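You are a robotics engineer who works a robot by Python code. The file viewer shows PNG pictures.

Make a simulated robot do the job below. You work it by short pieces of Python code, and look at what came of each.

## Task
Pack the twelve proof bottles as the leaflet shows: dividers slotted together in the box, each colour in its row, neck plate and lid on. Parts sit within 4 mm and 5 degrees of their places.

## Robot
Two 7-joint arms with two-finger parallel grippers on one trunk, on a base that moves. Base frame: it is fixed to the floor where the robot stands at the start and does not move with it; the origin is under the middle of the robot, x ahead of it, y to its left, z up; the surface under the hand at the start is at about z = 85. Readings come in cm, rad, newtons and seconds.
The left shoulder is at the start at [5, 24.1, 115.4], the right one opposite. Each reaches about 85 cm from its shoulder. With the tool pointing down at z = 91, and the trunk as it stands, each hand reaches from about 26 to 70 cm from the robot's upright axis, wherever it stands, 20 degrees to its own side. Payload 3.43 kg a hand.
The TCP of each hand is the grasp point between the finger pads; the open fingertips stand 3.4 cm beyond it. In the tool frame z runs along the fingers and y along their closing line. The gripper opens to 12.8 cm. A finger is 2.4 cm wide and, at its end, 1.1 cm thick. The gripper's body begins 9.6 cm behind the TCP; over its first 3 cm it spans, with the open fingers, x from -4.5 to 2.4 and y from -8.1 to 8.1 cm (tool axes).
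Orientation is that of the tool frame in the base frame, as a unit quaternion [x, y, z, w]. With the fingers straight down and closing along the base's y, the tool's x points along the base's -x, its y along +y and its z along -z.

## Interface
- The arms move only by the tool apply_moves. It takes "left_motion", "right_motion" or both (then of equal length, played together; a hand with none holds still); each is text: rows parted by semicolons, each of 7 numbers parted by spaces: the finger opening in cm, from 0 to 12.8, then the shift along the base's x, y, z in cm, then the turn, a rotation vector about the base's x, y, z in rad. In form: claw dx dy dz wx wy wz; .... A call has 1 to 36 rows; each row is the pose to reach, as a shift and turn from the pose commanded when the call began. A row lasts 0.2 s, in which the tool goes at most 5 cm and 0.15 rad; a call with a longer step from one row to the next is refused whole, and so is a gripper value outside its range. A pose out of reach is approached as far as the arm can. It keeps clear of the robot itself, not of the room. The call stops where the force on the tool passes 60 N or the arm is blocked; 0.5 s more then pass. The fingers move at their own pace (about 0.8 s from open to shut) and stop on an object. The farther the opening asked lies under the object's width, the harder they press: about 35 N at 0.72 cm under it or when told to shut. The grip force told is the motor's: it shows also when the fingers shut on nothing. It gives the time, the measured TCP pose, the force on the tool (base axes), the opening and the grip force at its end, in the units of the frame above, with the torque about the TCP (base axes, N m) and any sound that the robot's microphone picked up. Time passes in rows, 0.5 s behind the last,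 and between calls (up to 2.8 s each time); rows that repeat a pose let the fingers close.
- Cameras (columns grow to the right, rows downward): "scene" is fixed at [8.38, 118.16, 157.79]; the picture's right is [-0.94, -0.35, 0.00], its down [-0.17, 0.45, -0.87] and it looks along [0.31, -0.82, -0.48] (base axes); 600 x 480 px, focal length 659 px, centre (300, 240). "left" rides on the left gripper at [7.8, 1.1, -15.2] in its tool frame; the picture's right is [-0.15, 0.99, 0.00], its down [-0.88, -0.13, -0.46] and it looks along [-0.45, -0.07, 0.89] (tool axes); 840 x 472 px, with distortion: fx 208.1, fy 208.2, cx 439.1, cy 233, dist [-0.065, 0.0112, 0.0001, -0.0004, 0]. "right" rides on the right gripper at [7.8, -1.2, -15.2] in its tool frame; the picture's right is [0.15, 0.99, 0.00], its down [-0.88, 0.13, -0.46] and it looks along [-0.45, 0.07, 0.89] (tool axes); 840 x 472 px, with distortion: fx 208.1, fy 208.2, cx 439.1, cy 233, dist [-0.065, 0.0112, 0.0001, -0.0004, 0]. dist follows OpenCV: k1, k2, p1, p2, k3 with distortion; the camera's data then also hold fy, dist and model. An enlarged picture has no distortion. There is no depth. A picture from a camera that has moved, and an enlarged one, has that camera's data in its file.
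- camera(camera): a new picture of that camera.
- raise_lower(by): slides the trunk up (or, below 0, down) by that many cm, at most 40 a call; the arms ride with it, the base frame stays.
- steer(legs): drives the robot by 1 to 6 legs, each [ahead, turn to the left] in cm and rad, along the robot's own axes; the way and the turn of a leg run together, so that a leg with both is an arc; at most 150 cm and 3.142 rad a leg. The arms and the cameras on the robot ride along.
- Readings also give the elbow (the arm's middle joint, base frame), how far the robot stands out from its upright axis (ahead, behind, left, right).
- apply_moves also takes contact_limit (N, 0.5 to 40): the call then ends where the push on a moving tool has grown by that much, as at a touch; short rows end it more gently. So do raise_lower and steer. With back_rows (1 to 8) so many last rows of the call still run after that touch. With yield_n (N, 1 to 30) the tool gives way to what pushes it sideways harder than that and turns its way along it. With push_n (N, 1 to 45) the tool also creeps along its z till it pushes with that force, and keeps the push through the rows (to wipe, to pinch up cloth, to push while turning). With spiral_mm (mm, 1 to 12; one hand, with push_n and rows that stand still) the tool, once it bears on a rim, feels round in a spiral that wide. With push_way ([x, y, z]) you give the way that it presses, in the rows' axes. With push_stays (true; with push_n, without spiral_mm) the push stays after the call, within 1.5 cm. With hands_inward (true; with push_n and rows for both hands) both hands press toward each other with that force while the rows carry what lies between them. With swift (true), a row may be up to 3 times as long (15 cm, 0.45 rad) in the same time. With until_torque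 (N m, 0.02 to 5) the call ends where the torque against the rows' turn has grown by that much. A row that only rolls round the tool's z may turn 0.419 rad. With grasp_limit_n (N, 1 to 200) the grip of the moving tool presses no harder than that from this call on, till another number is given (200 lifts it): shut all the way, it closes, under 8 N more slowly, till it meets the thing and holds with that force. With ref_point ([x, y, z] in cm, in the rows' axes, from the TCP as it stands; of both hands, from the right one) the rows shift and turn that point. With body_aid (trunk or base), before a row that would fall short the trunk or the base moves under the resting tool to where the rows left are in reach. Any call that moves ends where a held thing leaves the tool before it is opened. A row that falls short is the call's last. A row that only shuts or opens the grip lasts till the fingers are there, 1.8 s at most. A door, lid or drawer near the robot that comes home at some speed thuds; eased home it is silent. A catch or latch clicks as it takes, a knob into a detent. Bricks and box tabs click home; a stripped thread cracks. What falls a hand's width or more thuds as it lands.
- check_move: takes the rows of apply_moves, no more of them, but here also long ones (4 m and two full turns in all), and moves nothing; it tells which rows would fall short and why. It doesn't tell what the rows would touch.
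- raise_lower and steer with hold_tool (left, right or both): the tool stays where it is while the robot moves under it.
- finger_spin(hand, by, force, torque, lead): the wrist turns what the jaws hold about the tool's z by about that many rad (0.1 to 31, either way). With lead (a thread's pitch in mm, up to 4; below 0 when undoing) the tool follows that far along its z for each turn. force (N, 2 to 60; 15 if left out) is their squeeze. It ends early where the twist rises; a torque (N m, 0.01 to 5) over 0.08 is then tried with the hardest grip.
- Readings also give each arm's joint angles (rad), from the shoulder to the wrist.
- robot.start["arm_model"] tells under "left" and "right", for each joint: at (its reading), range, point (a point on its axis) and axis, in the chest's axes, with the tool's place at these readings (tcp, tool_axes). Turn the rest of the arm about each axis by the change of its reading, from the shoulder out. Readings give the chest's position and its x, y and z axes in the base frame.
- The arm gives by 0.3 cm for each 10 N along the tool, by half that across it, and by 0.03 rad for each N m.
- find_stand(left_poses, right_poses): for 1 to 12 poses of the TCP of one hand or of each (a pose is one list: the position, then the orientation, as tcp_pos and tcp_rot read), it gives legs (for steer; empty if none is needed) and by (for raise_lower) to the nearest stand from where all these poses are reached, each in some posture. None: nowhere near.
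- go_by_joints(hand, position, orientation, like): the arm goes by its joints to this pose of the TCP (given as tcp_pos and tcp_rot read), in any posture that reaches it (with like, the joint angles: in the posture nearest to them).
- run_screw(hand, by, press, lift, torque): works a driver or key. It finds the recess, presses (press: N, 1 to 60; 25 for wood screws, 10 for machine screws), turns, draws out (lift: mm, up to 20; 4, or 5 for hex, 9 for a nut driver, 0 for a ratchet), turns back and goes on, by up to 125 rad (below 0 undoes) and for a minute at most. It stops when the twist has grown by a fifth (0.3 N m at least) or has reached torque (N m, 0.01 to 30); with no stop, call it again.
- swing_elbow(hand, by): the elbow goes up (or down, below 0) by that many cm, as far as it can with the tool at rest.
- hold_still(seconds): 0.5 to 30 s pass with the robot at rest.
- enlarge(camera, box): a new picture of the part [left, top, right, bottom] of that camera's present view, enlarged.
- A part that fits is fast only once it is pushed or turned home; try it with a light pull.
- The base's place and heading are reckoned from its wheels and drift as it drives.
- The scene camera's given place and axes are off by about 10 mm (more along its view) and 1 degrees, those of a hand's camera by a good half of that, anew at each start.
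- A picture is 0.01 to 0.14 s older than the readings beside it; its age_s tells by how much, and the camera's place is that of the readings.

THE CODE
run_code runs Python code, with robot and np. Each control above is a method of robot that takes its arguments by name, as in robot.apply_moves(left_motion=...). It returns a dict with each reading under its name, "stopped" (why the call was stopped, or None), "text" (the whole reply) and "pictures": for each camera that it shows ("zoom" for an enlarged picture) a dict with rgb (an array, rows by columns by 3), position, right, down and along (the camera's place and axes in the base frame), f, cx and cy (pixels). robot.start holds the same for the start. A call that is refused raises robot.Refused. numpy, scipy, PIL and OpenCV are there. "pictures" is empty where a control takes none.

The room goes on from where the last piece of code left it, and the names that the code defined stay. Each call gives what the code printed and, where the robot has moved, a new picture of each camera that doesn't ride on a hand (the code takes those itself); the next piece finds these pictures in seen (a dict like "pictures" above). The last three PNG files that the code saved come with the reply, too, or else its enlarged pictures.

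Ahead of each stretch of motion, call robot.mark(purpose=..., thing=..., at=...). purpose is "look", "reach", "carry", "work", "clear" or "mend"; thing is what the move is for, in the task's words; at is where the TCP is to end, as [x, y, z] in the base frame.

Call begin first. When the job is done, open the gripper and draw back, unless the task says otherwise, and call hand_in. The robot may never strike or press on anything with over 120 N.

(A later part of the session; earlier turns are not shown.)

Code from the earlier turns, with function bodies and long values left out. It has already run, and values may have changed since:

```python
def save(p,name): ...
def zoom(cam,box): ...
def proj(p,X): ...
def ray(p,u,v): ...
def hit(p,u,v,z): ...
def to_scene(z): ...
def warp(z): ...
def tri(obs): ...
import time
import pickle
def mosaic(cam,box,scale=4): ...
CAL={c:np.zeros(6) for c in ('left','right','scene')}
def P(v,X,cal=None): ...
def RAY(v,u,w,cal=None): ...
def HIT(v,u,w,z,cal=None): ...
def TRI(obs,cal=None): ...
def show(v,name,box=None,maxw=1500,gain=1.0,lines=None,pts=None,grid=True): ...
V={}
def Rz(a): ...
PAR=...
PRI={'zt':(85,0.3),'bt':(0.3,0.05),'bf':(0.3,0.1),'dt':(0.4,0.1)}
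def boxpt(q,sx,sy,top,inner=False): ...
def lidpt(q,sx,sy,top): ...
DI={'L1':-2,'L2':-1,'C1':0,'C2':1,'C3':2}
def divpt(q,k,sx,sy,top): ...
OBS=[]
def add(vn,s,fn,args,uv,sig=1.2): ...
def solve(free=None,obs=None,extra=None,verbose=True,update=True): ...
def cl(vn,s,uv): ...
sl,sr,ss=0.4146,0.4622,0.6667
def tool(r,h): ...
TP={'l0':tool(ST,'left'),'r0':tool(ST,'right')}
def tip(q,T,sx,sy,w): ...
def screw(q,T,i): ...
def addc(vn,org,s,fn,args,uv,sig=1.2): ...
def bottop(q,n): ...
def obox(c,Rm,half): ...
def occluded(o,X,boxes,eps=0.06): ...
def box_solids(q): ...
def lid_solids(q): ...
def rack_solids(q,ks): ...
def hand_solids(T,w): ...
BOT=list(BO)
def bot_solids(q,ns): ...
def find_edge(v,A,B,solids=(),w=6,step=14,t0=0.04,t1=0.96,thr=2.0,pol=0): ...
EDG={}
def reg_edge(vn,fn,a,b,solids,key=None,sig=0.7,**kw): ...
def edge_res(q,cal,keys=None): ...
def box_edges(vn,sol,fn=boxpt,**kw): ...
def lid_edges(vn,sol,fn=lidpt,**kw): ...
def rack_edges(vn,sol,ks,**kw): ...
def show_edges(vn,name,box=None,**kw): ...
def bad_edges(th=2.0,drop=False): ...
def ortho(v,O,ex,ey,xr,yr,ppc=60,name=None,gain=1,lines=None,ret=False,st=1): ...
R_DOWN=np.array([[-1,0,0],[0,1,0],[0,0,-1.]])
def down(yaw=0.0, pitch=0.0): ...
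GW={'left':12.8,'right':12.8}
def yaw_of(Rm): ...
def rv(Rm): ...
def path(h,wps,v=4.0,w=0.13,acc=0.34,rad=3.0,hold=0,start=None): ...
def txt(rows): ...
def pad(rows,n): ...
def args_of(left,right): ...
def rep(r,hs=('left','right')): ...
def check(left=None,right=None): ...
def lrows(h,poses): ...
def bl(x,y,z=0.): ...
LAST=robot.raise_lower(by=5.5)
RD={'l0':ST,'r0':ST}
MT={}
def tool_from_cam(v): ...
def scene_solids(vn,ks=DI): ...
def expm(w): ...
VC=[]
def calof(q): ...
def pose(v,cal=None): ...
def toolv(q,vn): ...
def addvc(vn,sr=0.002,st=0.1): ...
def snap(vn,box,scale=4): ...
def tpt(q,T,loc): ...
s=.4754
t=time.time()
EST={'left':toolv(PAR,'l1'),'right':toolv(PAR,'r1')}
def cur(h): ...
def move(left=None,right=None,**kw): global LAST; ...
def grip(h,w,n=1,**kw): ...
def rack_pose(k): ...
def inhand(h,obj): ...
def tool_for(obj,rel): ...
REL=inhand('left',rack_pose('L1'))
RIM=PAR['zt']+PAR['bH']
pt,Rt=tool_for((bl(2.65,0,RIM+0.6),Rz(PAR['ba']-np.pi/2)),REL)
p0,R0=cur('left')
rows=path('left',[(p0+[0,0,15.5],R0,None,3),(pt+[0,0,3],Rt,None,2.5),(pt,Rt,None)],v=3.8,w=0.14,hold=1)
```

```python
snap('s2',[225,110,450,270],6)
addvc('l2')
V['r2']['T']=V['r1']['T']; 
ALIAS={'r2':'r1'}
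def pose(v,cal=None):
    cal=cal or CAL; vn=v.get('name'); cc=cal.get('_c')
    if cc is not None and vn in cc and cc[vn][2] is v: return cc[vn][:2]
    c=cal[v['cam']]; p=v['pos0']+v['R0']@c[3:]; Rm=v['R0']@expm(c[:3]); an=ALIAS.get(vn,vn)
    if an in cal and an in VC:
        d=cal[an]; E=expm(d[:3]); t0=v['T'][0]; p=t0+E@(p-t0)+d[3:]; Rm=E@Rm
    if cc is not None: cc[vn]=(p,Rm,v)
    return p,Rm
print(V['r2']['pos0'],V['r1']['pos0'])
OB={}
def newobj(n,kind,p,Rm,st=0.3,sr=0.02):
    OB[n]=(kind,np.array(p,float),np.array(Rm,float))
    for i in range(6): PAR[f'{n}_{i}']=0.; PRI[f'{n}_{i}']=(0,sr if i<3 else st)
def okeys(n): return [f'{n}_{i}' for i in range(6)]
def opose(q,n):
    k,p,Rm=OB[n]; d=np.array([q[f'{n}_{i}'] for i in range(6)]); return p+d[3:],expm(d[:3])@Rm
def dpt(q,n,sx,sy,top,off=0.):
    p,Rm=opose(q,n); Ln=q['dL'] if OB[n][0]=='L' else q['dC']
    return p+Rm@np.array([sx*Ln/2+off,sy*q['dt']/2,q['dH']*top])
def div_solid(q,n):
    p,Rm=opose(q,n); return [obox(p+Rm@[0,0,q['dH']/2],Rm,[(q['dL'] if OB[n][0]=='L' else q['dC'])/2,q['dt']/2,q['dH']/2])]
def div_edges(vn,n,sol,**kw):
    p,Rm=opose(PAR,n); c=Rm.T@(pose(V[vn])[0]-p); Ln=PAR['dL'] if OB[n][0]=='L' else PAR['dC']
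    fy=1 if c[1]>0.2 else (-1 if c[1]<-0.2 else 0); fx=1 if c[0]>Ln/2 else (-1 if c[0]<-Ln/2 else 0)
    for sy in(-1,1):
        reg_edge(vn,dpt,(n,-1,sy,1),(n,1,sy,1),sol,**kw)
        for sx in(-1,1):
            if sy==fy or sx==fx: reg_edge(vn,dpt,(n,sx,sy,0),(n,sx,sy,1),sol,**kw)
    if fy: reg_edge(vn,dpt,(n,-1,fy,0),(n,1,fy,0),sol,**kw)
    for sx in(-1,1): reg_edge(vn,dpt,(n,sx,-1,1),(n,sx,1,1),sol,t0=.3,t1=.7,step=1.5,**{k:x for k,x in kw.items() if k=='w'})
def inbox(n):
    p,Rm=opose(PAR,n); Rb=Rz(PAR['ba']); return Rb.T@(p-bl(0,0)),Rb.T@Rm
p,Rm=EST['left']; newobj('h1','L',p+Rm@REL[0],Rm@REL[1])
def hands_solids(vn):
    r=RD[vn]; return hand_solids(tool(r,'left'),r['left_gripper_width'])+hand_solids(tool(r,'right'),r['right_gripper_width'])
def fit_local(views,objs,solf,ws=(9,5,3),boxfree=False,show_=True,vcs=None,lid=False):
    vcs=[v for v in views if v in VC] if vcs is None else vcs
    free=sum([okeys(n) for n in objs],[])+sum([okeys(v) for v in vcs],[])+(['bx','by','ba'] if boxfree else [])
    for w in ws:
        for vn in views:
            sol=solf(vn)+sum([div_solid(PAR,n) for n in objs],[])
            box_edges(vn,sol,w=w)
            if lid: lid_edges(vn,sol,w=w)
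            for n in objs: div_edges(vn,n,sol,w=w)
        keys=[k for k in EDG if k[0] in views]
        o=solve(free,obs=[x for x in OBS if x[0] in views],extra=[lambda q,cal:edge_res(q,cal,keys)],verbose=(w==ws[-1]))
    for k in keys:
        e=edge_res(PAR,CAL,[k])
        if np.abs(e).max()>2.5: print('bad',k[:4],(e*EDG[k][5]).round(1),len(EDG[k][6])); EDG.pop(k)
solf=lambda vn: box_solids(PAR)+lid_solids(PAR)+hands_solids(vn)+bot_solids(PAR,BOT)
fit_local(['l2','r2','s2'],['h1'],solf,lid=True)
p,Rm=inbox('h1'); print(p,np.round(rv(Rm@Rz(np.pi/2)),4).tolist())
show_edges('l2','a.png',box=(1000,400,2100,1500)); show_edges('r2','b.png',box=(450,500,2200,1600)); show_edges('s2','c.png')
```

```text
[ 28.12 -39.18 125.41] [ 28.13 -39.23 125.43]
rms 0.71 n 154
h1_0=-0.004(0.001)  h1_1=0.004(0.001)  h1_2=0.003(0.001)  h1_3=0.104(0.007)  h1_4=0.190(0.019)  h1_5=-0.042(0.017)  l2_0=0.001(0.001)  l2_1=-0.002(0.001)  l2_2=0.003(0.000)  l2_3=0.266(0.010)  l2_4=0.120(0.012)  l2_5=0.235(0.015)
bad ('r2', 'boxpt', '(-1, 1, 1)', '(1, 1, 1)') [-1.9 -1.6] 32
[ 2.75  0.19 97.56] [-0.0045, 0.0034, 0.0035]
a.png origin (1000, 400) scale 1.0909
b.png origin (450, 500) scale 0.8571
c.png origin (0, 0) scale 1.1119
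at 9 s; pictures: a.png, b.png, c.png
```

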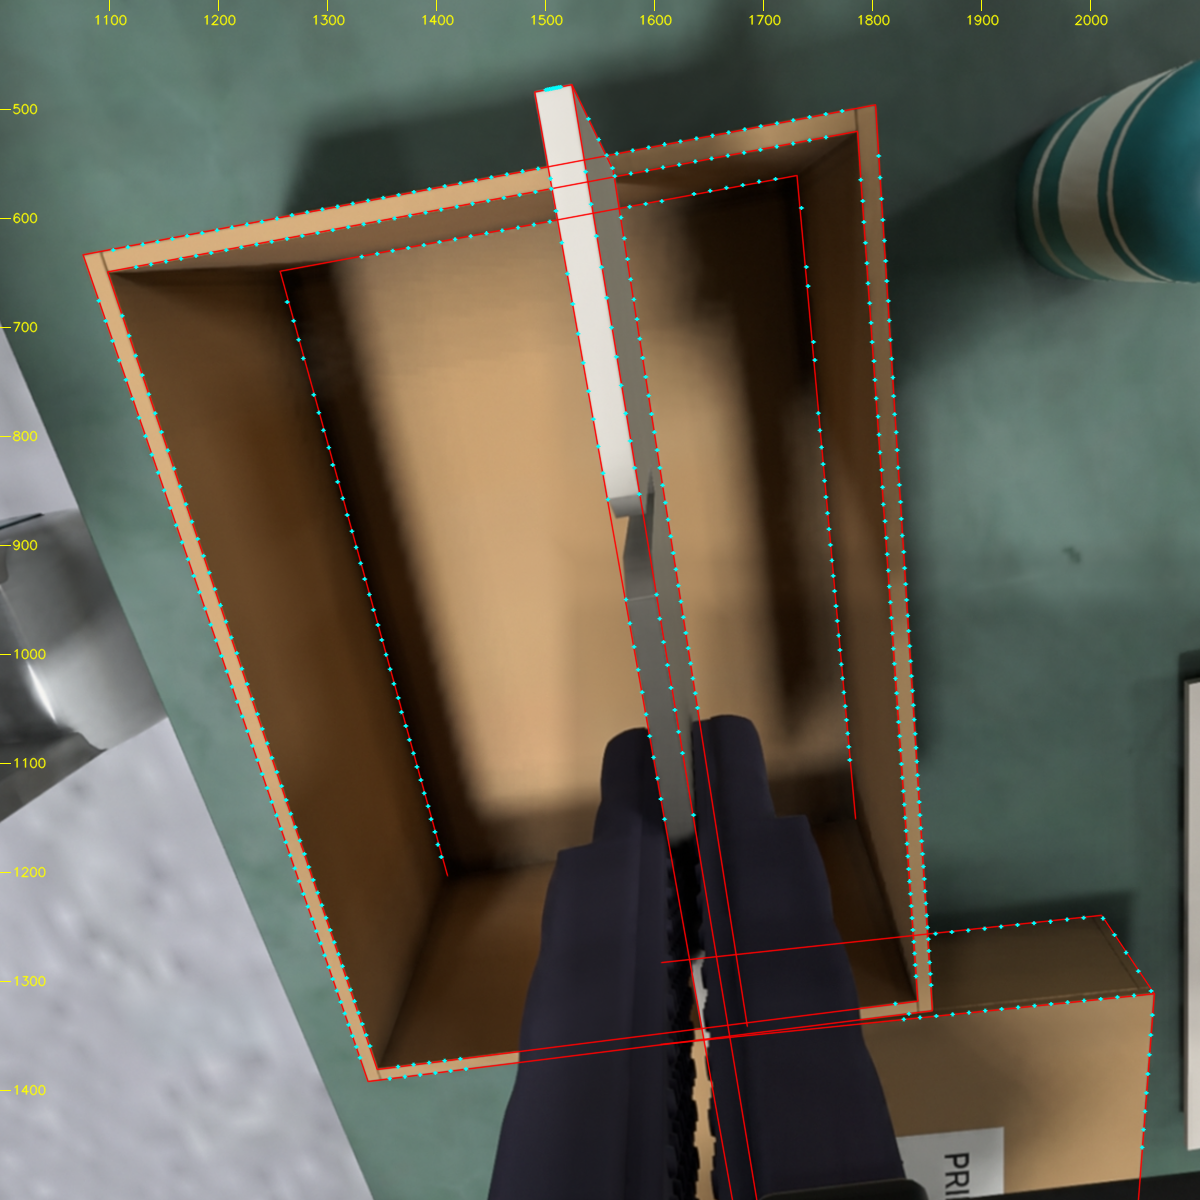

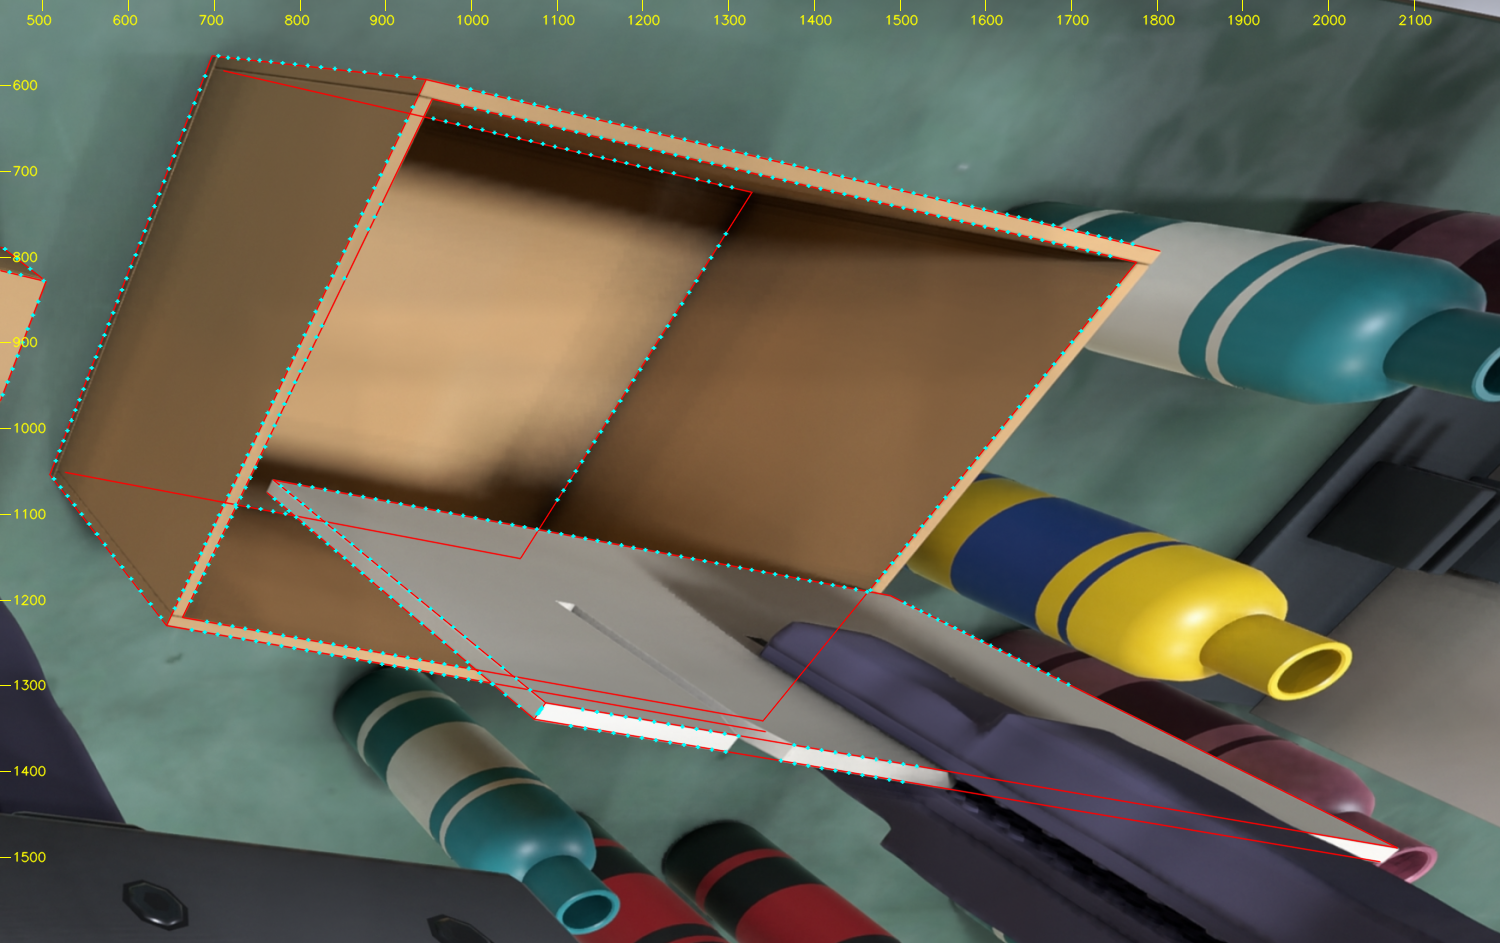

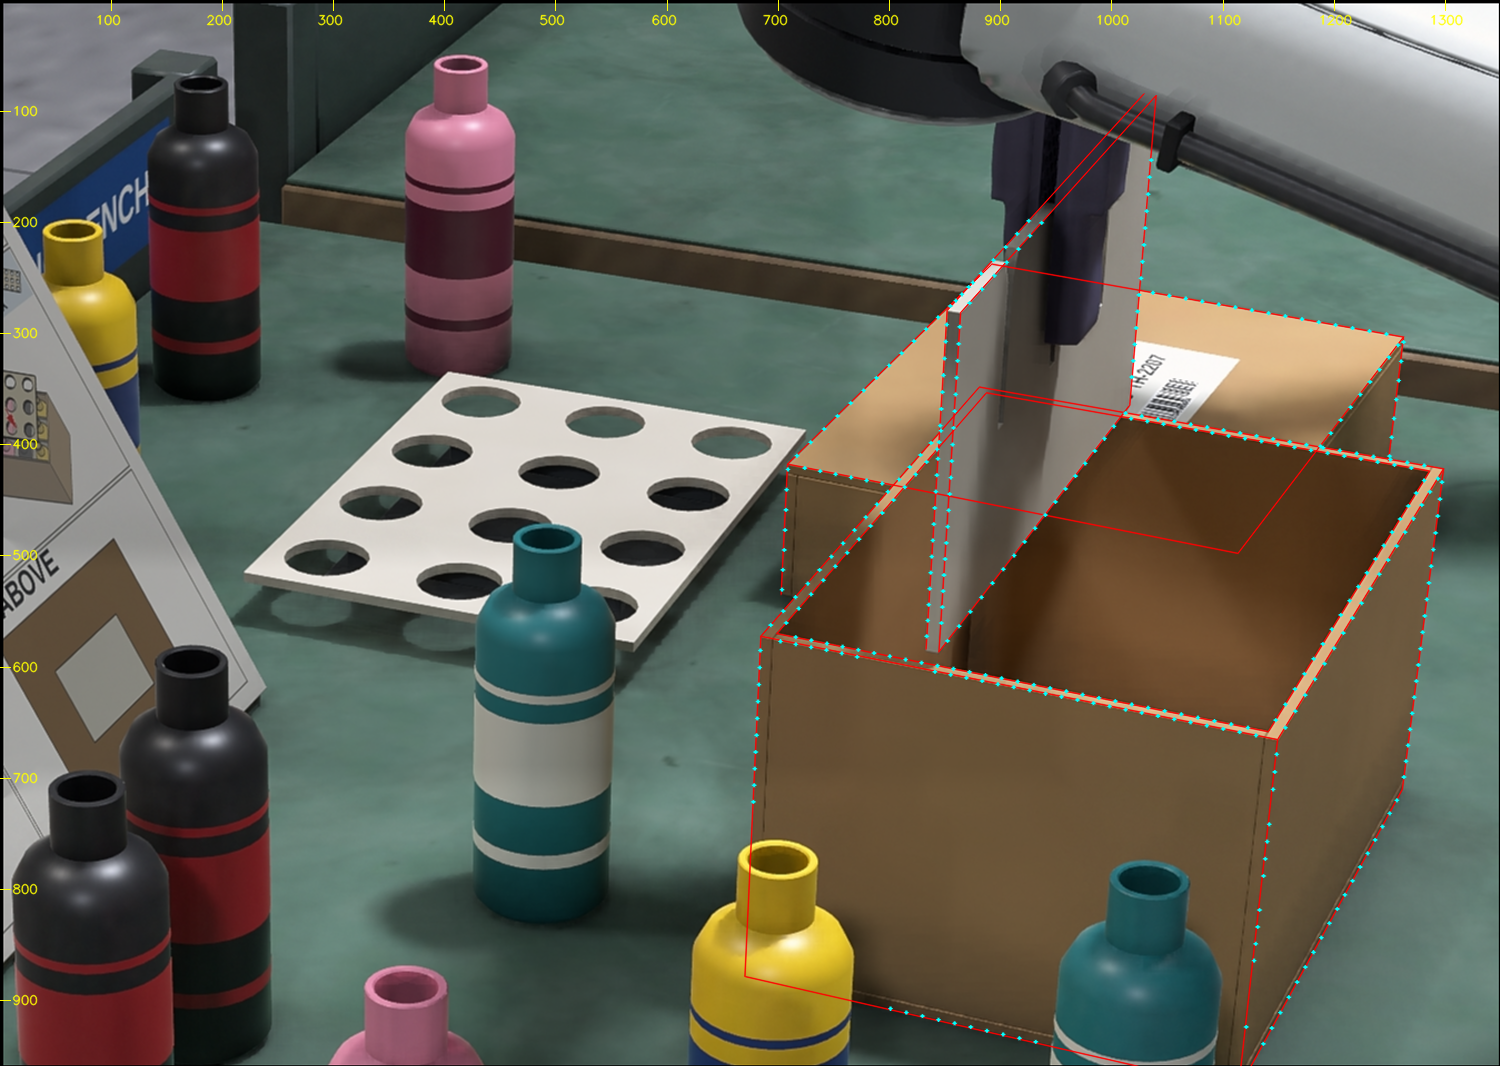

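```python
ALIAS.clear(); addvc('r2')
for i in range(6): PAR[f'r2_{i}']=PAR[f'r1_{i}']
s=.4741
for n,uv in dict(T3=(1045,254),K3=(1435,735)).items(): add('l2',s,bottop,(n,),uv)
s=.609
for n,uv in dict(T1=(1357,562),Y1=(1205,779),K1=(971,1070),K2=(828,1062),T3=(693,951)).items(): add('r2',s,bottop,(n,),uv)
s=1.1119
for n,uv in dict(P3=(460,63),K3=(201,84),Y3=(72,230),T3=(547,538),K2=(191,660),K1=(86,788),Y1=(777,859),T1=(1148,880),P2=(405,987)).items(): add('s2',s,bottop,(n,),uv)
PAR.update(px=62.4,py=-27.4,pa=0.,pW=15.2,pL=20.5,pz=2.,pt=0.3)
def platept(q,sx,sy,top=1): return np.array([q['px'],q['py'],q['zt']])+Rz(q['pa'])@np.array([sx*q['pW']/2,sy*q['pL']/2,q['pz']-(1-top)*q['pt']])
for a,uv in [((1,1),(244,572)),((1,-1),(448,372)),((-1,-1),(805,430)),((-1,1),(635,642)),((1,1,0),(244,580)),((-1,1,0),(634,651))]: add('s2',s,platept,a,uv)
s=.4741
for a,uv in [((1,1),(1203,449)),((1,-1),(1161,664)),((-1,-1),(990,689)),((-1,1),(990,487))]: add('l2',s,platept,a,uv)
add('l0',sl,platept,(1,-1),(403,641)); add('r1',.4754,platept,(-1,-1),(527,561))
for i,uv in enumerate([(428,804),(576,788),(968,745),(1145,726)]): add('l2',s,screw,('l2',i),uv,1.5)
for k,(m,sg) in dict(dL=(20.56,.03),dC=(15.26,.03)).items(): PRI[k]=(m,sg)
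t=time.time(); o=solve(); print(time.time()-t)
p,Rm=inbox('h1'); print(p,np.round(rv(Rm@Rz(np.pi/2)),4).tolist()); print(toolv(PAR,'l2')[0],EST['left'][0])
```

```text
rms 0.61 n 801
zt=84.881(0.093)  bx=35.862(0.060)  by=-10.363(0.046)  ba=-0.044(0.001)  bW=16.245(0.018)  bL=21.537(0.024)  bH=12.125(0.020)  bt=0.380(0.004)  bf=0.433(0.021)  lx=42.592(0.076)  ly=-37.982(0.059)  la=-0.072(0.001)  lW=17.279(0.022)  lL=22.576(0.033)  lH=5.341(0.019)  rx=36.138(0.084)  ry=41.991(0.068)  ra=0.002(0.001)  rs=4.494(0.012)  rb=0.637(0.028)  dL=20.550(0.021)  dC=15.267(0.016)  dH=11.011(0.020)  dt=0.409(0.004)  L1dy=-0.001(0.025)  L1dx=-0.002(0.015)  L1tl=-0.001(0.001)  L2dy=0.005(0.020)  L2dx=-0.005(0.015)  L2tl=-0.001(0.001)  C1dy=-0.007(0.019)  C1dx=-0.000(0.015)  C1tl=-0.000(0.001)  C2dy=0.001(0.024)  C2dx=0.006(0.014)  C2tl=-0.001(0.002)  C3dy=0.001(0.026)  C3dx=0.002(0.015)  C3tl=-0.001(0.002)  left0=0.005(0.001)  left1=-0.013(0.001)  left2=0.011(0.001)  left3=-0.314(0.018)  left4=-0.282(0.042)  left5=-0.366(0.075)  right0=-0.009(0.001)  right1=0.007(0.001)  right2=-0.004(0.001)  right3=-0.252(0.021)  right4=0.559(0.042)  right5=-0.622(0.077)  scene0=-0.004(0.000)  scene1=-0.002(0.001)  scene2=-0.016(0.001)  scene3=-0.138(0.173)  scene4=0.099(0.096)  scene5=2.103(0.149)  fw=1.123(0.031)  fz=3.403(0.049)  sx=2.305(0.045)  s1=2.905(0.015)  s2=5.295(0.024)  sz=-10.339(0.078)  oH=12.922(0.023)  P1x=27.561(0.074)  P1y=23.989(0.066)  T1x=29.400(0.066)  T1y=11.919(0.058)  P2x=46.118(0.077)  P2y=24.928(0.071)  P3x=71.640(0.114)  P3y=-43.852(0.157)  Y1x=39.194(0.070)  Y1y=14.694(0.061)  Y2x=65.996(0.123)  Y2y=40.688(0.125)  T2x=57.899(0.099)  T2y=34.034(0.102)  K1x=58.571(0.078)  K1y=18.193(0.075)  K2x=59.180(0.075)  K2y=9.738(0.074)  T3x=52.402(0.069)  T3y=-2.430(0.061)  Y3x=77.951(0.106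)  Y3y=-20.834(0.144)  K3x=80.272(0.109)  K3y=-37.424(0.131)  l0_0=-0.001(0.001)  l0_1=-0.000(0.001)  l0_2=-0.001(0.001)  l0_3=0.066(0.059)  l0_4=-0.011(0.053)  l0_5=0.117(0.053)  l1_0=-0.000(0.001)  l1_1=0.001(0.001)  l1_2=-0.000(0.001)  l1_3=0.002(0.069)  l1_4=-0.057(0.060)  l1_5=0.026(0.054)  r0_0=0.000(0.001)  r0_1=-0.000(0.001)  r0_2=0.001(0.001)  r0_3=-0.128(0.052)  r0_4=0.072(0.047)  r0_5=-0.085(0.053)  r1_0=0.000(0.001)  r1_1=-0.000(0.001)  r1_2=0.000(0.001)  r1_3=-0.053(0.066)  r1_4=-0.049(0.057)  r1_5=-0.086(0.057)  l2_0=0.000(0.001)  l2_1=-0.001(0.001)  l2_2=0.002(0.001)  l2_3=0.209(0.062)  l2_4=0.079(0.057)  l2_5=0.214(0.055)  h1_0=-0.004(0.002)  h1_1=0.003(0.001)  h1_2=0.003(0.001)  h1_3=0.054(0.061)  h1_4=0.177(0.051)  h1_5=-0.037(0.091)  r2_0=-0.000(0.001)  r2_1=-0.001(0.001)  r2_2=0.000(0.001)  r2_3=-0.051(0.066)  r2_4=-0.032(0.056)  r2_5=-0.075(0.056)  px=62.174(0.083)  py=-27.872(0.096)  pa=0.002(0.002)  pW=15.265(0.043)  pL=20.464(0.076)  pz=1.939(0.051)  pt=0.357(0.046)
9.500044107437134
[ 2.75  0.19 97.56] [-0.0046, 0.003, 0.0031]
[ 38.65 -10.16 107.78] [ 38.56 -10.35 107.84]
at 9 s; pictures: none, as the robot has not moved
```

```python
def retarget(h,objnow,objgoal):
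    p,Rm=EST[h]; D=objgoal[1]@objnow[1].T
    return objgoal[0]+D@(p-objnow[0]),D@Rm
FLOOR=PAR['zt']+PAR['bf']; RIM=PAR['zt']+PAR['bH']
on=opose(PAR,'h1'); Rg=Rz(PAR['ba']-np.pi/2)
pa,Ra=retarget('left',on,(bl(2.65,0,on[0][2]-0.1),Rg)); pb,_=retarget('left',on,(bl(2.65,0,FLOOR-0.12),Rg))
def descent(h,pa,Ra,pb,step=0.5,fine=0.6,fstep=0.15):
    p0,R0=EST[h]; w=rv(Ra@R0.T); rows=[np.r_[GW[h],pa-p0,w]]
    d=np.linalg.norm(pb-pa); u=(pb-pa)/d
    n1=max(0,int(np.ceil((d-fine)/step))); ss_=list(np.linspace(0,d-fine,n1+1)[1:]) if d>fine else []
    s0=ss_[-1] if ss_ else 0; ss_+=list(np.linspace(s0,d,int(np.ceil((d-s0)/fstep-1e-6))+1)[1:])
    return np.array(rows+[np.r_[GW[h],pa+u*s-p0,w] for s in ss_])
rows=descent('left',pa,Ra,pb); print(len(rows),rows[0],rows[-1])
r=move(left=rows,contact_limit=3)
```

```text
29 [ 0.   -0.14 -0.23 -0.1   0.   -0.   -0.  ] [  0.    -0.14  -0.23 -12.37   0.    -0.    -0.  ]
   left aim [ 38.42 -10.59  95.47] read-aim [ 0.14  0.08 -0.03] [-0.003, -0.001, -0.005]
t 15.3 stopped: stopped in row 29 (left hand): the force on the tool changed by as much as was asked; the commanded pose now lies on the row's line, as far along as the tool got
  left [ 38.56 -10.51  95.44] yaw -1.623 z-axis [    6.     6. -1000.] w 0.33 gf 35.3 F [-0.7, 0.3, -0.4] M [0.01, 0.03, -0.01] q [ 1.56 -0.09 -1.61  1.45  1.56 -1.53 -0.08]
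   ["left joints allow a turn about the tool's z of: [2.793, -2.967]", "stopped in row 29 (left hand): the force on the tool changed by as much as was asked; the commanded pose now lies on the row's line, as far along as the tool got"]
at 15 s; pictures: scene
```

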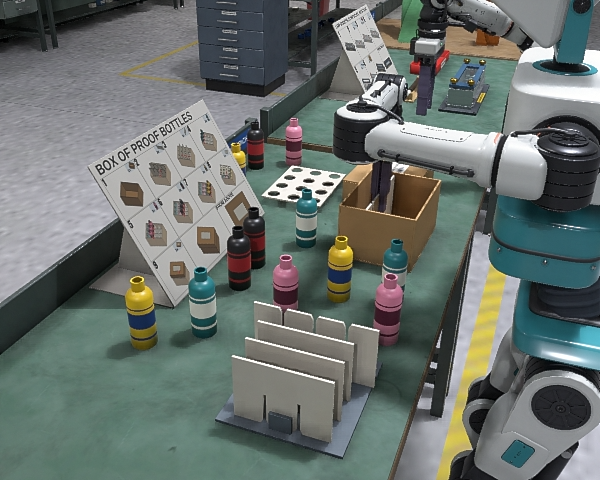

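```python
PAR0=dict(PAR); EDG0=dict(EDG); OBS0=list(OBS)
pickle.dump(dict(PAR=PAR,MT=MT),open('state0.pkl','wb'))
def snapv(vn,box,scale,like=None):
    snap(vn,box,scale)
    if vn[0]!='s':
        addvc(vn)
    return vn
snapv('l3',[270,40,590,350],4); snapv('r3',[500,130,760,300],5); snapv('s3',[330,150,450,270],5)
newobj('L1b','L',bl(2.65,0,FLOOR),Rg)
fit_local(['l3','r3','s3'],['L1b'],solf,lid=True)
def tell(n):
    p,Rm=inbox(n); a=np.round(np.arctan2(Rm[1,0],Rm[0,0])/(np.pi/2))*np.pi/2
    print(n,'in box',p-[0,0,FLOOR],'rot',np.round(rv(Rm@Rz(-a)),4).tolist())
tell('L1b')
show_edges('l3','a.png',maxw=1000); show_edges('r3','b.png',maxw=1000); show_edges('s3','c.png',maxw=700)
```

```text
rms 0.66 n 124
L1b_0=0.005(0.005)  L1b_1=0.003(0.002)  L1b_2=-0.005(0.001)  L1b_3=-0.002(0.025)  L1b_4=0.026(0.055)  L1b_5=0.032(0.039)  l3_0=0.001(0.001)  l3_1=-0.000(0.001)  l3_2=-0.000(0.001)  l3_3=0.092(0.006)  l3_4=0.108(0.005)  l3_5=-0.005(0.010)  r3_0=-0.000(0.001)  r3_1=0.000(0.001)  r3_2=0.001(0.001)  r3_3=-0.011(0.025)  r3_4=-0.007(0.017)  r3_5=-0.079(0.032)
bad ('l3', 'boxpt', '(1, 1, 0, True)', '(1, -1, 0, True)') [-2.7  0.2] 32
L1b in box [2.65 0.03 0.03] rot [0.0052, 0.0032, -0.0049]
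a.png origin (0, 0) scale 0.7003
b.png origin (0, 0) scale 0.6807
c.png origin (0, 0) scale 1.1667
at 15 s; pictures: a.png, b.png, c.png
```

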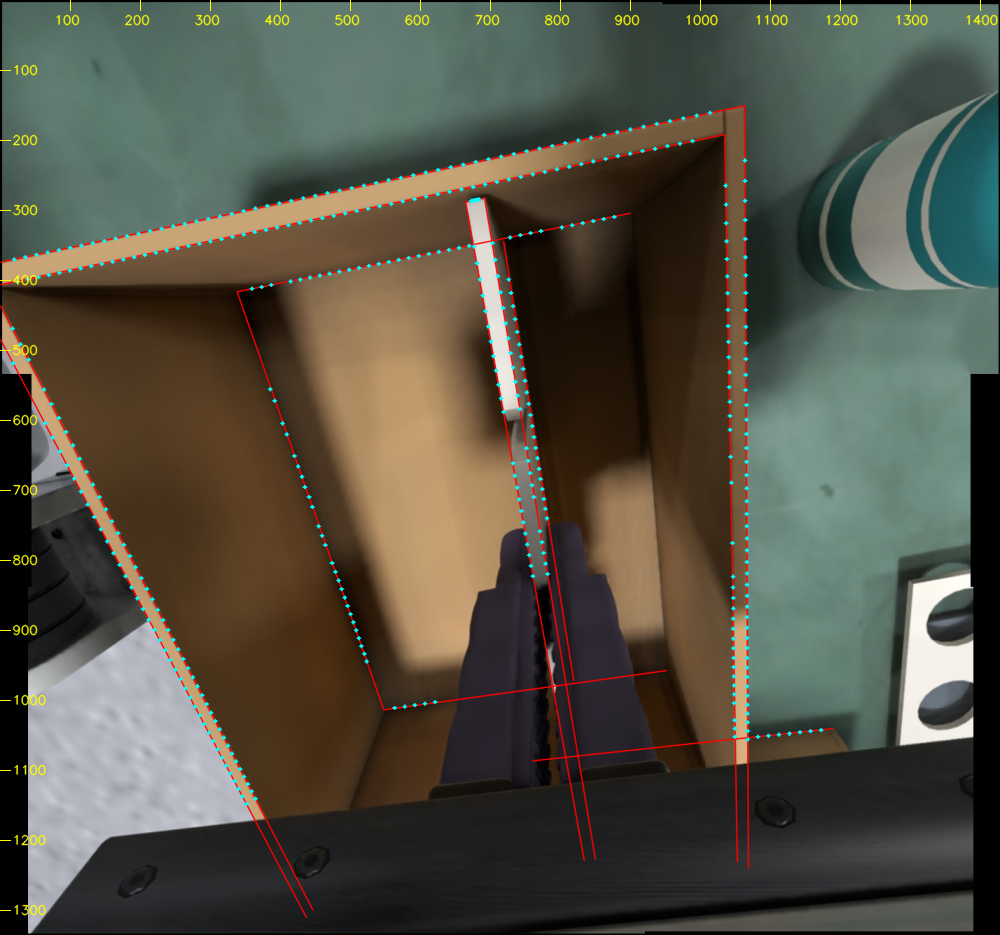

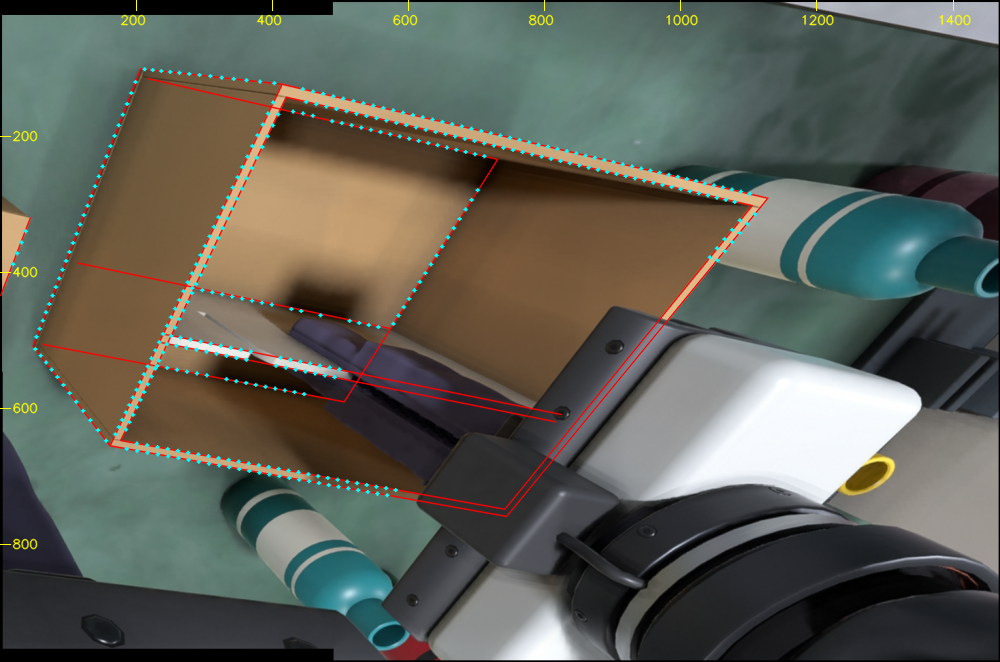

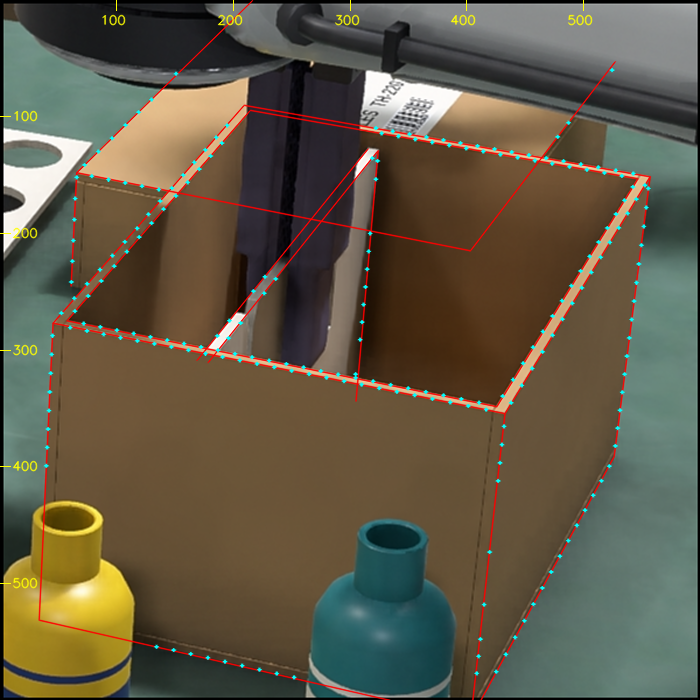

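```python
EST['left']=toolv(PAR,'l3'); print(EST['left'][0])
robot.mark(purpose='clear',thing='first long divider',at=list(map(float,EST['left'][0]+[0,0,8])))
r=move(left=np.array([[0.8,0,0,0,0,0,0],[1.5,0,0,0,0,0,0],[2.6,0,0,0,0,0,0]],float))
snapv('l4',[270,40,590,350],3); snapv('r4',[500,130,760,300],4)
fit_local(['l4','r4'],['L1b'],solf,lid=True); tell('L1b')
show_edges('l4','a.png',maxw=800)
```

```text
[ 38.54 -10.42  95.54]
   left aim [ 38.54 -10.42  95.54] read-aim [ 0.02 -0.08 -0.1 ] [0.001, -0.0, 0.0]
t 16.4 stopped: None
  left [ 38.56 -10.5   95.44] yaw -1.623 z-axis [    6.     6. -1000.] w 2.59 gf 0.1 F [0.5, -0.7, 0.5] M [-0.02, 0.04, 0.01] q [ 1.56 -0.09 -1.61  1.45  1.56 -1.53 -0.08]
   ['left_mean force: [0.14, 0.19, 0.21]', 'right_mean force: [-0.39, -0.25, -0.06]', "left joints allow a turn about the tool's z of: [2.793, -2.967]"]
rms 0.52 n 82
L1b_0=0.002(0.009)  L1b_1=0.002(0.002)  L1b_2=-0.005(0.001)  L1b_3=0.007(0.025)  L1b_4=-0.009(0.088)  L1b_5=0.067(0.069)  l4_0=0.001(0.001)  l4_1=0.000(0.001)  l4_2=-0.000(0.001)  l4_3=0.086(0.008)  l4_4=0.104(0.006)  l4_5=-0.004(0.013)  r4_0=-0.000(0.001)  r4_1=0.000(0.001)  r4_2=0.001(0.001)  r4_3=-0.016(0.030)  r4_4=0.001(0.021)  r4_5=-0.082(0.039)
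L1b in box [ 2.66 -0.01  0.07] rot [0.002, 0.0024, -0.0054]
a.png origin (0, 0) scale 0.7576
at 16 s; pictures: scene, a.png
```

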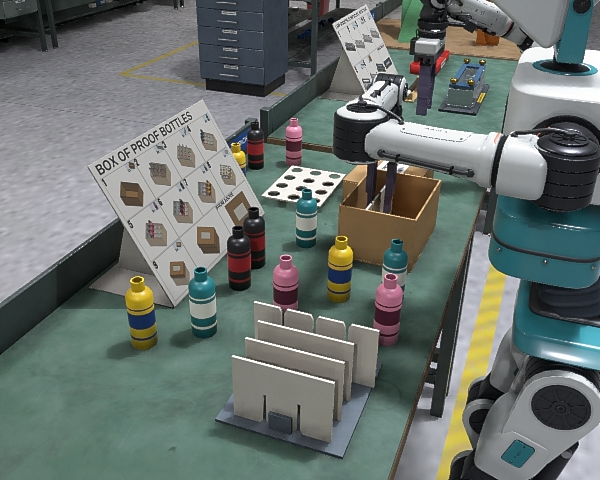

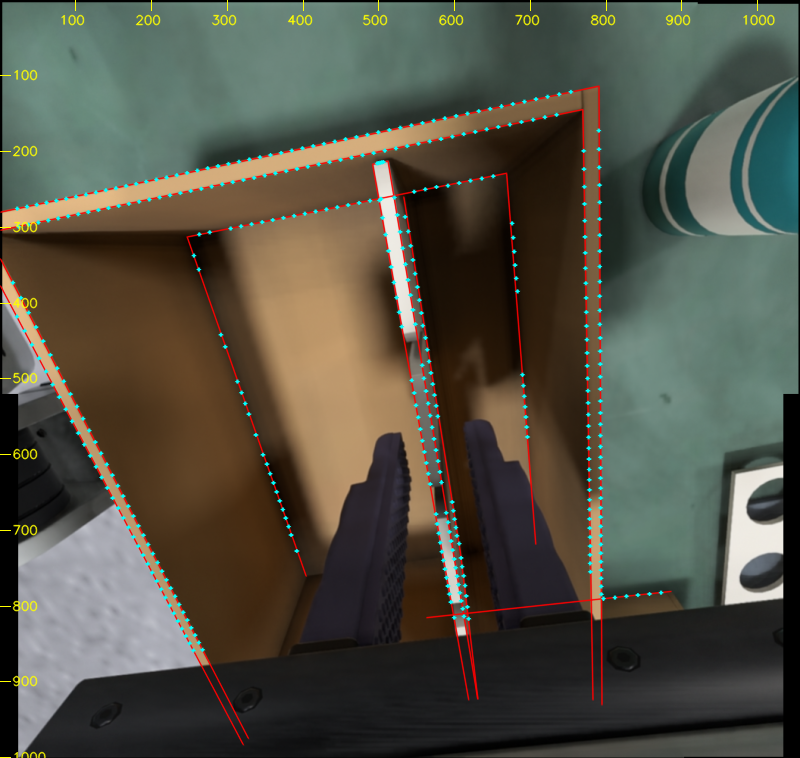

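```python
def goto_rack(k):
    g=divpt(PAR,k,0,0,1); g[2]=95.7; p0,R0=cur('left')
    robot.mark(purpose='reach',thing={'L2':'second long divider','C1':'first cross divider','C2':'second cross divider','C3':'third cross divider'}[k],at=list(map(float,g)))
    Rr=down(PAR['ra'])
    rows=path('left',[(np.r_[p0[:2],105],R0,2.6,3),(g+[0,0,9],Rr,2.6,3.5),(g,Rr,2.6)],v=3.8,w=0.14,hold=1); print(len(rows))
    return move(left=rows)
r=goto_rack('L2')
def fit_rack(vn,ks):
    snapv(vn,[330,70,720,330],4)
    for w in (9,4):
        sol=rack_solids(PAR,ks)+hands_solids(vn); rack_edges(vn,sol,ks,w=w); keys=[k for k in EDG if k[0]==vn]
        solve(okeys(vn),obs=[],extra=[lambda q,cal:edge_res(q,cal,keys)],verbose=w==4)
    T=toolv(PAR,vn); print('tool',T[0],np.round(rv(T[1]@R_DOWN.T),4).tolist(),'aim',EST['left'][0]); EST['left']=T
    print('in hand',inhand('left',rack_pose(ks[0]))[0])
fit_rack('l5',['L2','C1','C2','C3']); show_edges('l5','a.png',maxw=900)
```

```text
20
   left aim [36.14 37.49 95.7 ] read-aim [ 0.13 -0.15 -0.11] [0.002, 0.0, 0.0]
t 20.6 stopped: None
  left [36.27 37.34 95.59] yaw 0.002 z-axis [   -0.     2. -1000.] w 2.59 gf 0.0 F [0.2, -0.1, 0.3] M [0.01, -0.01, -0.02] q [ 1.48  1.42 -1.54  2.09  1.53 -1.53  0.68]
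   ["left joints allow a turn about the tool's z of: [3.665, -2.269]"]
rms 0.78 n 48
l5_0=-0.000(0.001)  l5_1=0.001(0.001)  l5_2=0.001(0.000)  l5_3=-0.066(0.008)  l5_4=-0.131(0.005)  l5_5=0.052(0.012)
tool [36.12 37.24 95.64] [0.0011, 0.0019, 0.002] aim [36.14 37.49 95.7 ]
in hand [-0.04  0.25 10.12]
a.png origin (0, 0) scale 0.5263
at 21 s; pictures: scene, a.png
```

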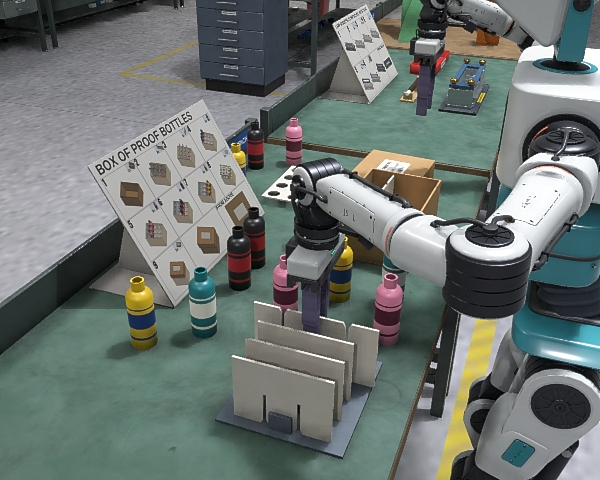

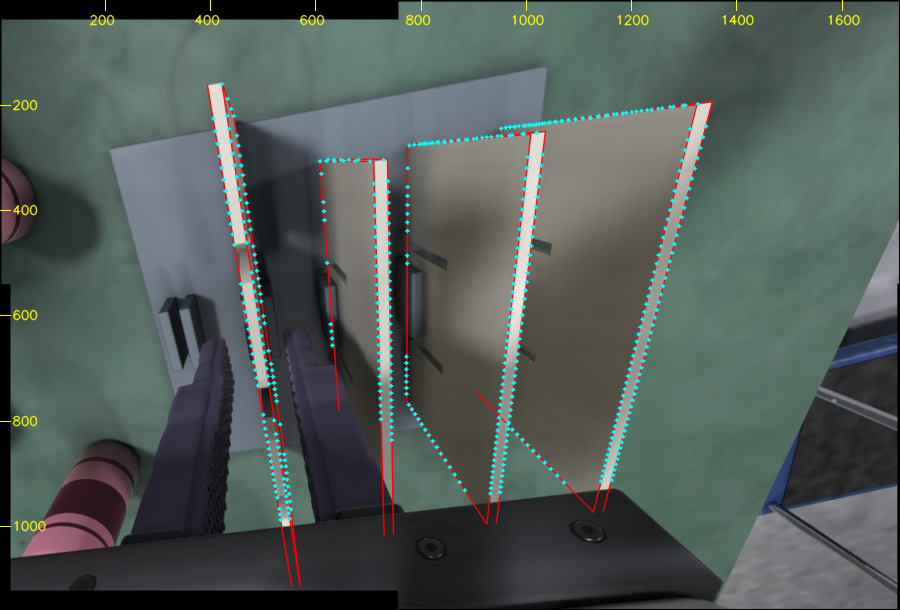

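```python
def take_div(k):
    p,Rm=EST['left']; o=rack_pose(k); d=inhand('left',o)[0]; dy=Rm[:,1]*d[1]; dy[2]=0
    r=move(left=np.array([np.r_[1.8,dy,0,0,0],np.r_[0,dy,0,0,0]]))
    return inhand('left',o)
REL=take_div('L2'); print(REL[0])
assert 0.2<LAST['left_gripper_width']<0.5
pt,Rt=tool_for((bl(-2.65,0,RIM+0.6),Rz(PAR['ba']-np.pi/2)),REL); p0,R0=cur('left')
robot.mark(purpose='carry',thing='second long divider',at=list(map(float,pt-[0,0,12.3])))
rows=path('left',[(p0+[0,0,15.5],R0,None,3),(pt+[0,0,3],Rt,None,2.5),(pt,Rt,None)],v=3.8,w=0.14,hold=1); print(len(rows))
r=move(left=rows)
snapv('l6',[300,90,620,330],5); snapv('r6',[510,130,790,320],5); snapv('s6',[330,120,450,270],5)
p,Rm=EST['left']; newobj('h2','L',p+Rm@REL[0],Rm@REL[1])
PLACED=['L1b']
solf=lambda vn: box_solids(PAR)+lid_solids(PAR)+hands_solids(vn)+bot_solids(PAR,BOT)+sum([div_solid(PAR,n) for n in PLACED],[])
fit_local(['l6','r6','s6'],['h2','L1b'],solf,lid=True); tell('h2'); tell('L1b')
show_edges('l6','a.png',maxw=900); show_edges('r6','b.png',maxw=900)
```

```text
left aim [36.12 37.49 95.64] read-aim [ 0.12  0.2  -0.1 ] [-0.001, -0.002, -0.0]
t 21.3 stopped: None
  left [36.24 37.69 95.54] yaw 0.002 z-axis [    0.     0. -1000.] w 0.32 gf 35.3 F [0.5, 0.6, -0.4] M [-0.01, -0.04, 0.0] q [ 1.48  1.43 -1.54  2.09  1.53 -1.53  0.67]
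   ["left joints allow a turn about the tool's z of: [3.665, -2.269]"]
[-0.04  0.   10.12]
20
   left aim [ 33.2  -10.22 107.73] read-aim [-0.01  0.19  0.09] [-0.0, 0.005, 0.001]
t 25.5 stopped: None
  left [ 33.19 -10.03 107.82] yaw -1.613 z-axis [   -4.     2. -1000.] w 0.32 gf 35.1 F [-0.3, -1.0, 0.0] M [0.03, 0.01, 0.01] q [ 1.77 -0.08 -1.42  1.58  1.78 -1.7   0.08]
   ["left joints allow a turn about the tool's z of: [2.967, -3.316]"]
rms 0.5 n 180
h2_0=0.000(0.002)  h2_1=0.005(0.001)  h2_2=0.004(0.001)  h2_3=-0.043(0.008)  h2_4=0.188(0.025)  h2_5=0.061(0.025)  L1b_0=-0.001(0.003)  L1b_1=-0.000(0.002)  L1b_2=-0.007(0.001)  L1b_3=0.086(0.018)  L1b_4=-0.039(0.034)  L1b_5=-0.003(0.047)  l6_0=0.001(0.001)  l6_1=0.001(0.001)  l6_2=0.001(0.000)  l6_3=0.085(0.012)  l6_4=0.054(0.013)  l6_5=0.168(0.016)  r6_0=-0.001(0.001)  r6_1=-0.001(0.001)  r6_2=0.001(0.001)  r6_3=-0.034(0.020)  r6_4=0.016(0.017)  r6_5=-0.070(0.032)
bad ('l6', 'boxpt', '(-1, -1, 0, True)', '(-1, 1, 0, True)') [-2.6 -0.4] 19
h2 in box [-2.7   0.19 12.35] rot [0.0002, 0.0047, 0.0042]
L1b in box [ 2.74 -0.04 -0.  ] rot [-0.0009, -0.0001, -0.0067]
a.png origin (0, 0) scale 0.5202
b.png origin (0, 0) scale 0.5707
at 26 s; pictures: scene, a.png, b.png
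```

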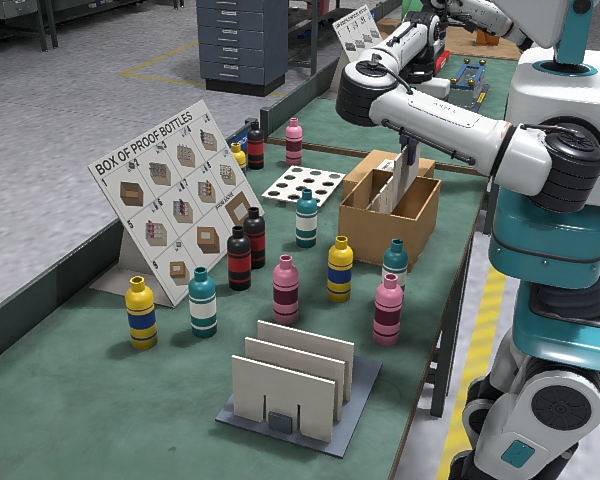

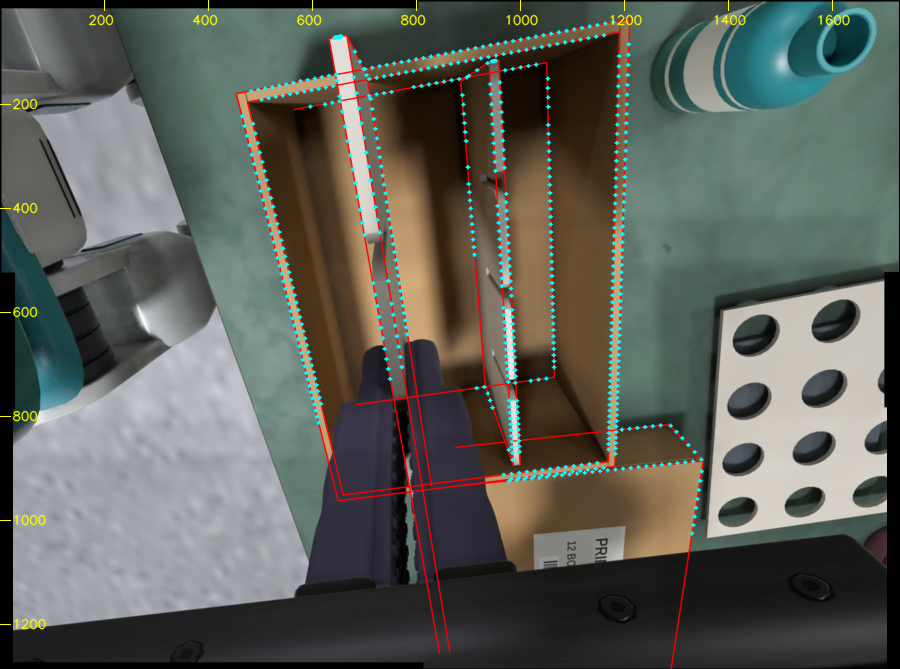

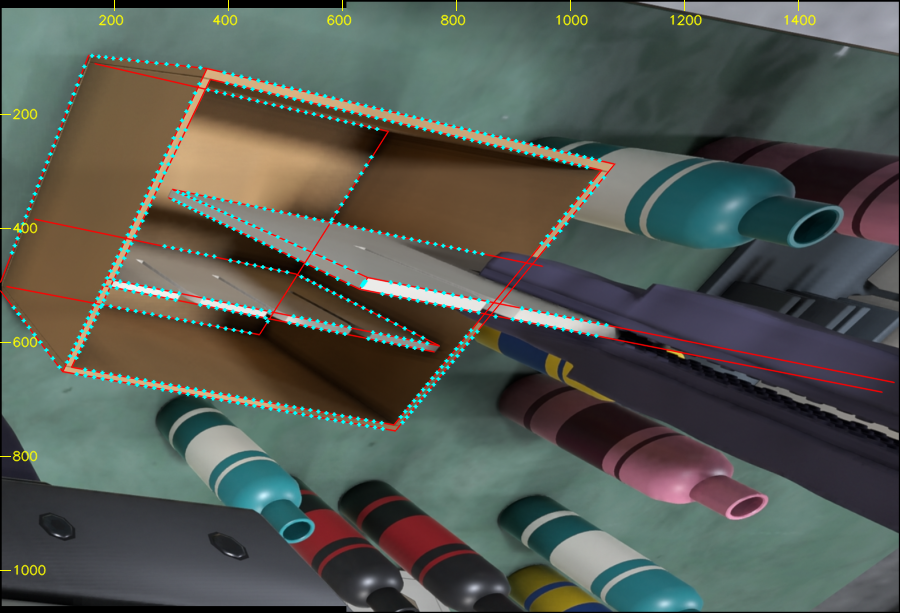

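```python
EST['left']=toolv(PAR,'l6')
on=opose(PAR,'h2'); Rg=Rz(PAR['ba']-np.pi/2)
pa,Ra=retarget('left',on,(bl(-2.65,0,on[0][2]-0.1),Rg)); pb,_=retarget('left',on,(bl(-2.65,0,FLOOR-0.12),Rg))
rows=descent('left',pa,Ra,pb); print(len(rows),rows[0],rows[-1])
r=move(left=rows,contact_limit=3)
snapv('l7',[270,40,640,330],4); snapv('r7',[500,130,760,300],5); snapv('s7',[330,150,450,270],5)
newobj('L2b','L',bl(-2.65,0,FLOOR),Rg)
fit_local(['l7','r7','s7'],['L2b','L1b'],solf,lid=True); tell('L2b'); tell('L1b')
show_edges('l7','a.png',maxw=900)
```

```text
29 [ 0.   -0.   -0.18 -0.1  -0.   -0.   -0.  ] [  0.    -0.    -0.18 -12.47  -0.    -0.    -0.  ]
   left aim [ 33.2  -10.22  95.34] read-aim [0.01 0.06 0.14] [0.003, -0.004, 0.007]
t 32.1 stopped: stopped in row 29 (left hand): the force on the tool changed by as much as was asked; the commanded pose now lies on the row's line, as far along as the tool got
  left [ 33.21 -10.16  95.48] yaw -1.610 z-axis [    4.     1. -1000.] w 0.32 gf 35.2 F [-0.2, -0.1, 0.2] M [-0.05, 0.04, -0.02] q [ 1.57 -0.08 -1.63  1.64  1.57 -1.52  0.11]
   ["left joints allow a turn about the tool's z of: [2.967, -2.793]", "stopped in row 29 (left hand): the force on the tool changed by as much as was asked; the commanded pose now lies on the row's line, as far along as the tool got"]
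rms 1.28 n 138
L2b_0=-0.006(0.006)  L2b_1=-0.001(0.003)  L2b_2=0.006(0.002)  L2b_3=0.033(0.016)  L2b_4=0.166(0.127)  L2b_5=0.106(0.088)  L1b_0=-0.009(0.003)  L1b_1=0.005(0.002)  L1b_2=-0.011(0.001)  L1b_3=0.075(0.018)  L1b_4=0.039(0.029)  L1b_5=-0.017(0.064)  l7_0=-0.002(0.001)  l7_1=-0.024(0.002)  l7_2=-0.001(0.001)  l7_3=-0.060(0.009)  l7_4=0.184(0.007)  l7_5=-0.227(0.015)  r7_0=-0.000(0.001)  r7_1=0.000(0.001)  r7_2=0.001(0.001)  r7_3=-0.030(0.024)  r7_4=-0.025(0.020)  r7_5=-0.061(0.033)
bad ('l7', 'boxpt', '(-1, -1, 0, True)', '(-1, 1, 0, True)') [0.1 3.7] 4
L2b in box [-2.62  0.17  0.11] rot [-0.0058, -0.0015, 0.0058]
L1b in box [ 2.72  0.04 -0.02] rot [-0.0097, 0.0046, -0.0115]
a.png origin (0, 0) scale 0.5425
at 32 s; pictures: scene, a.png
```

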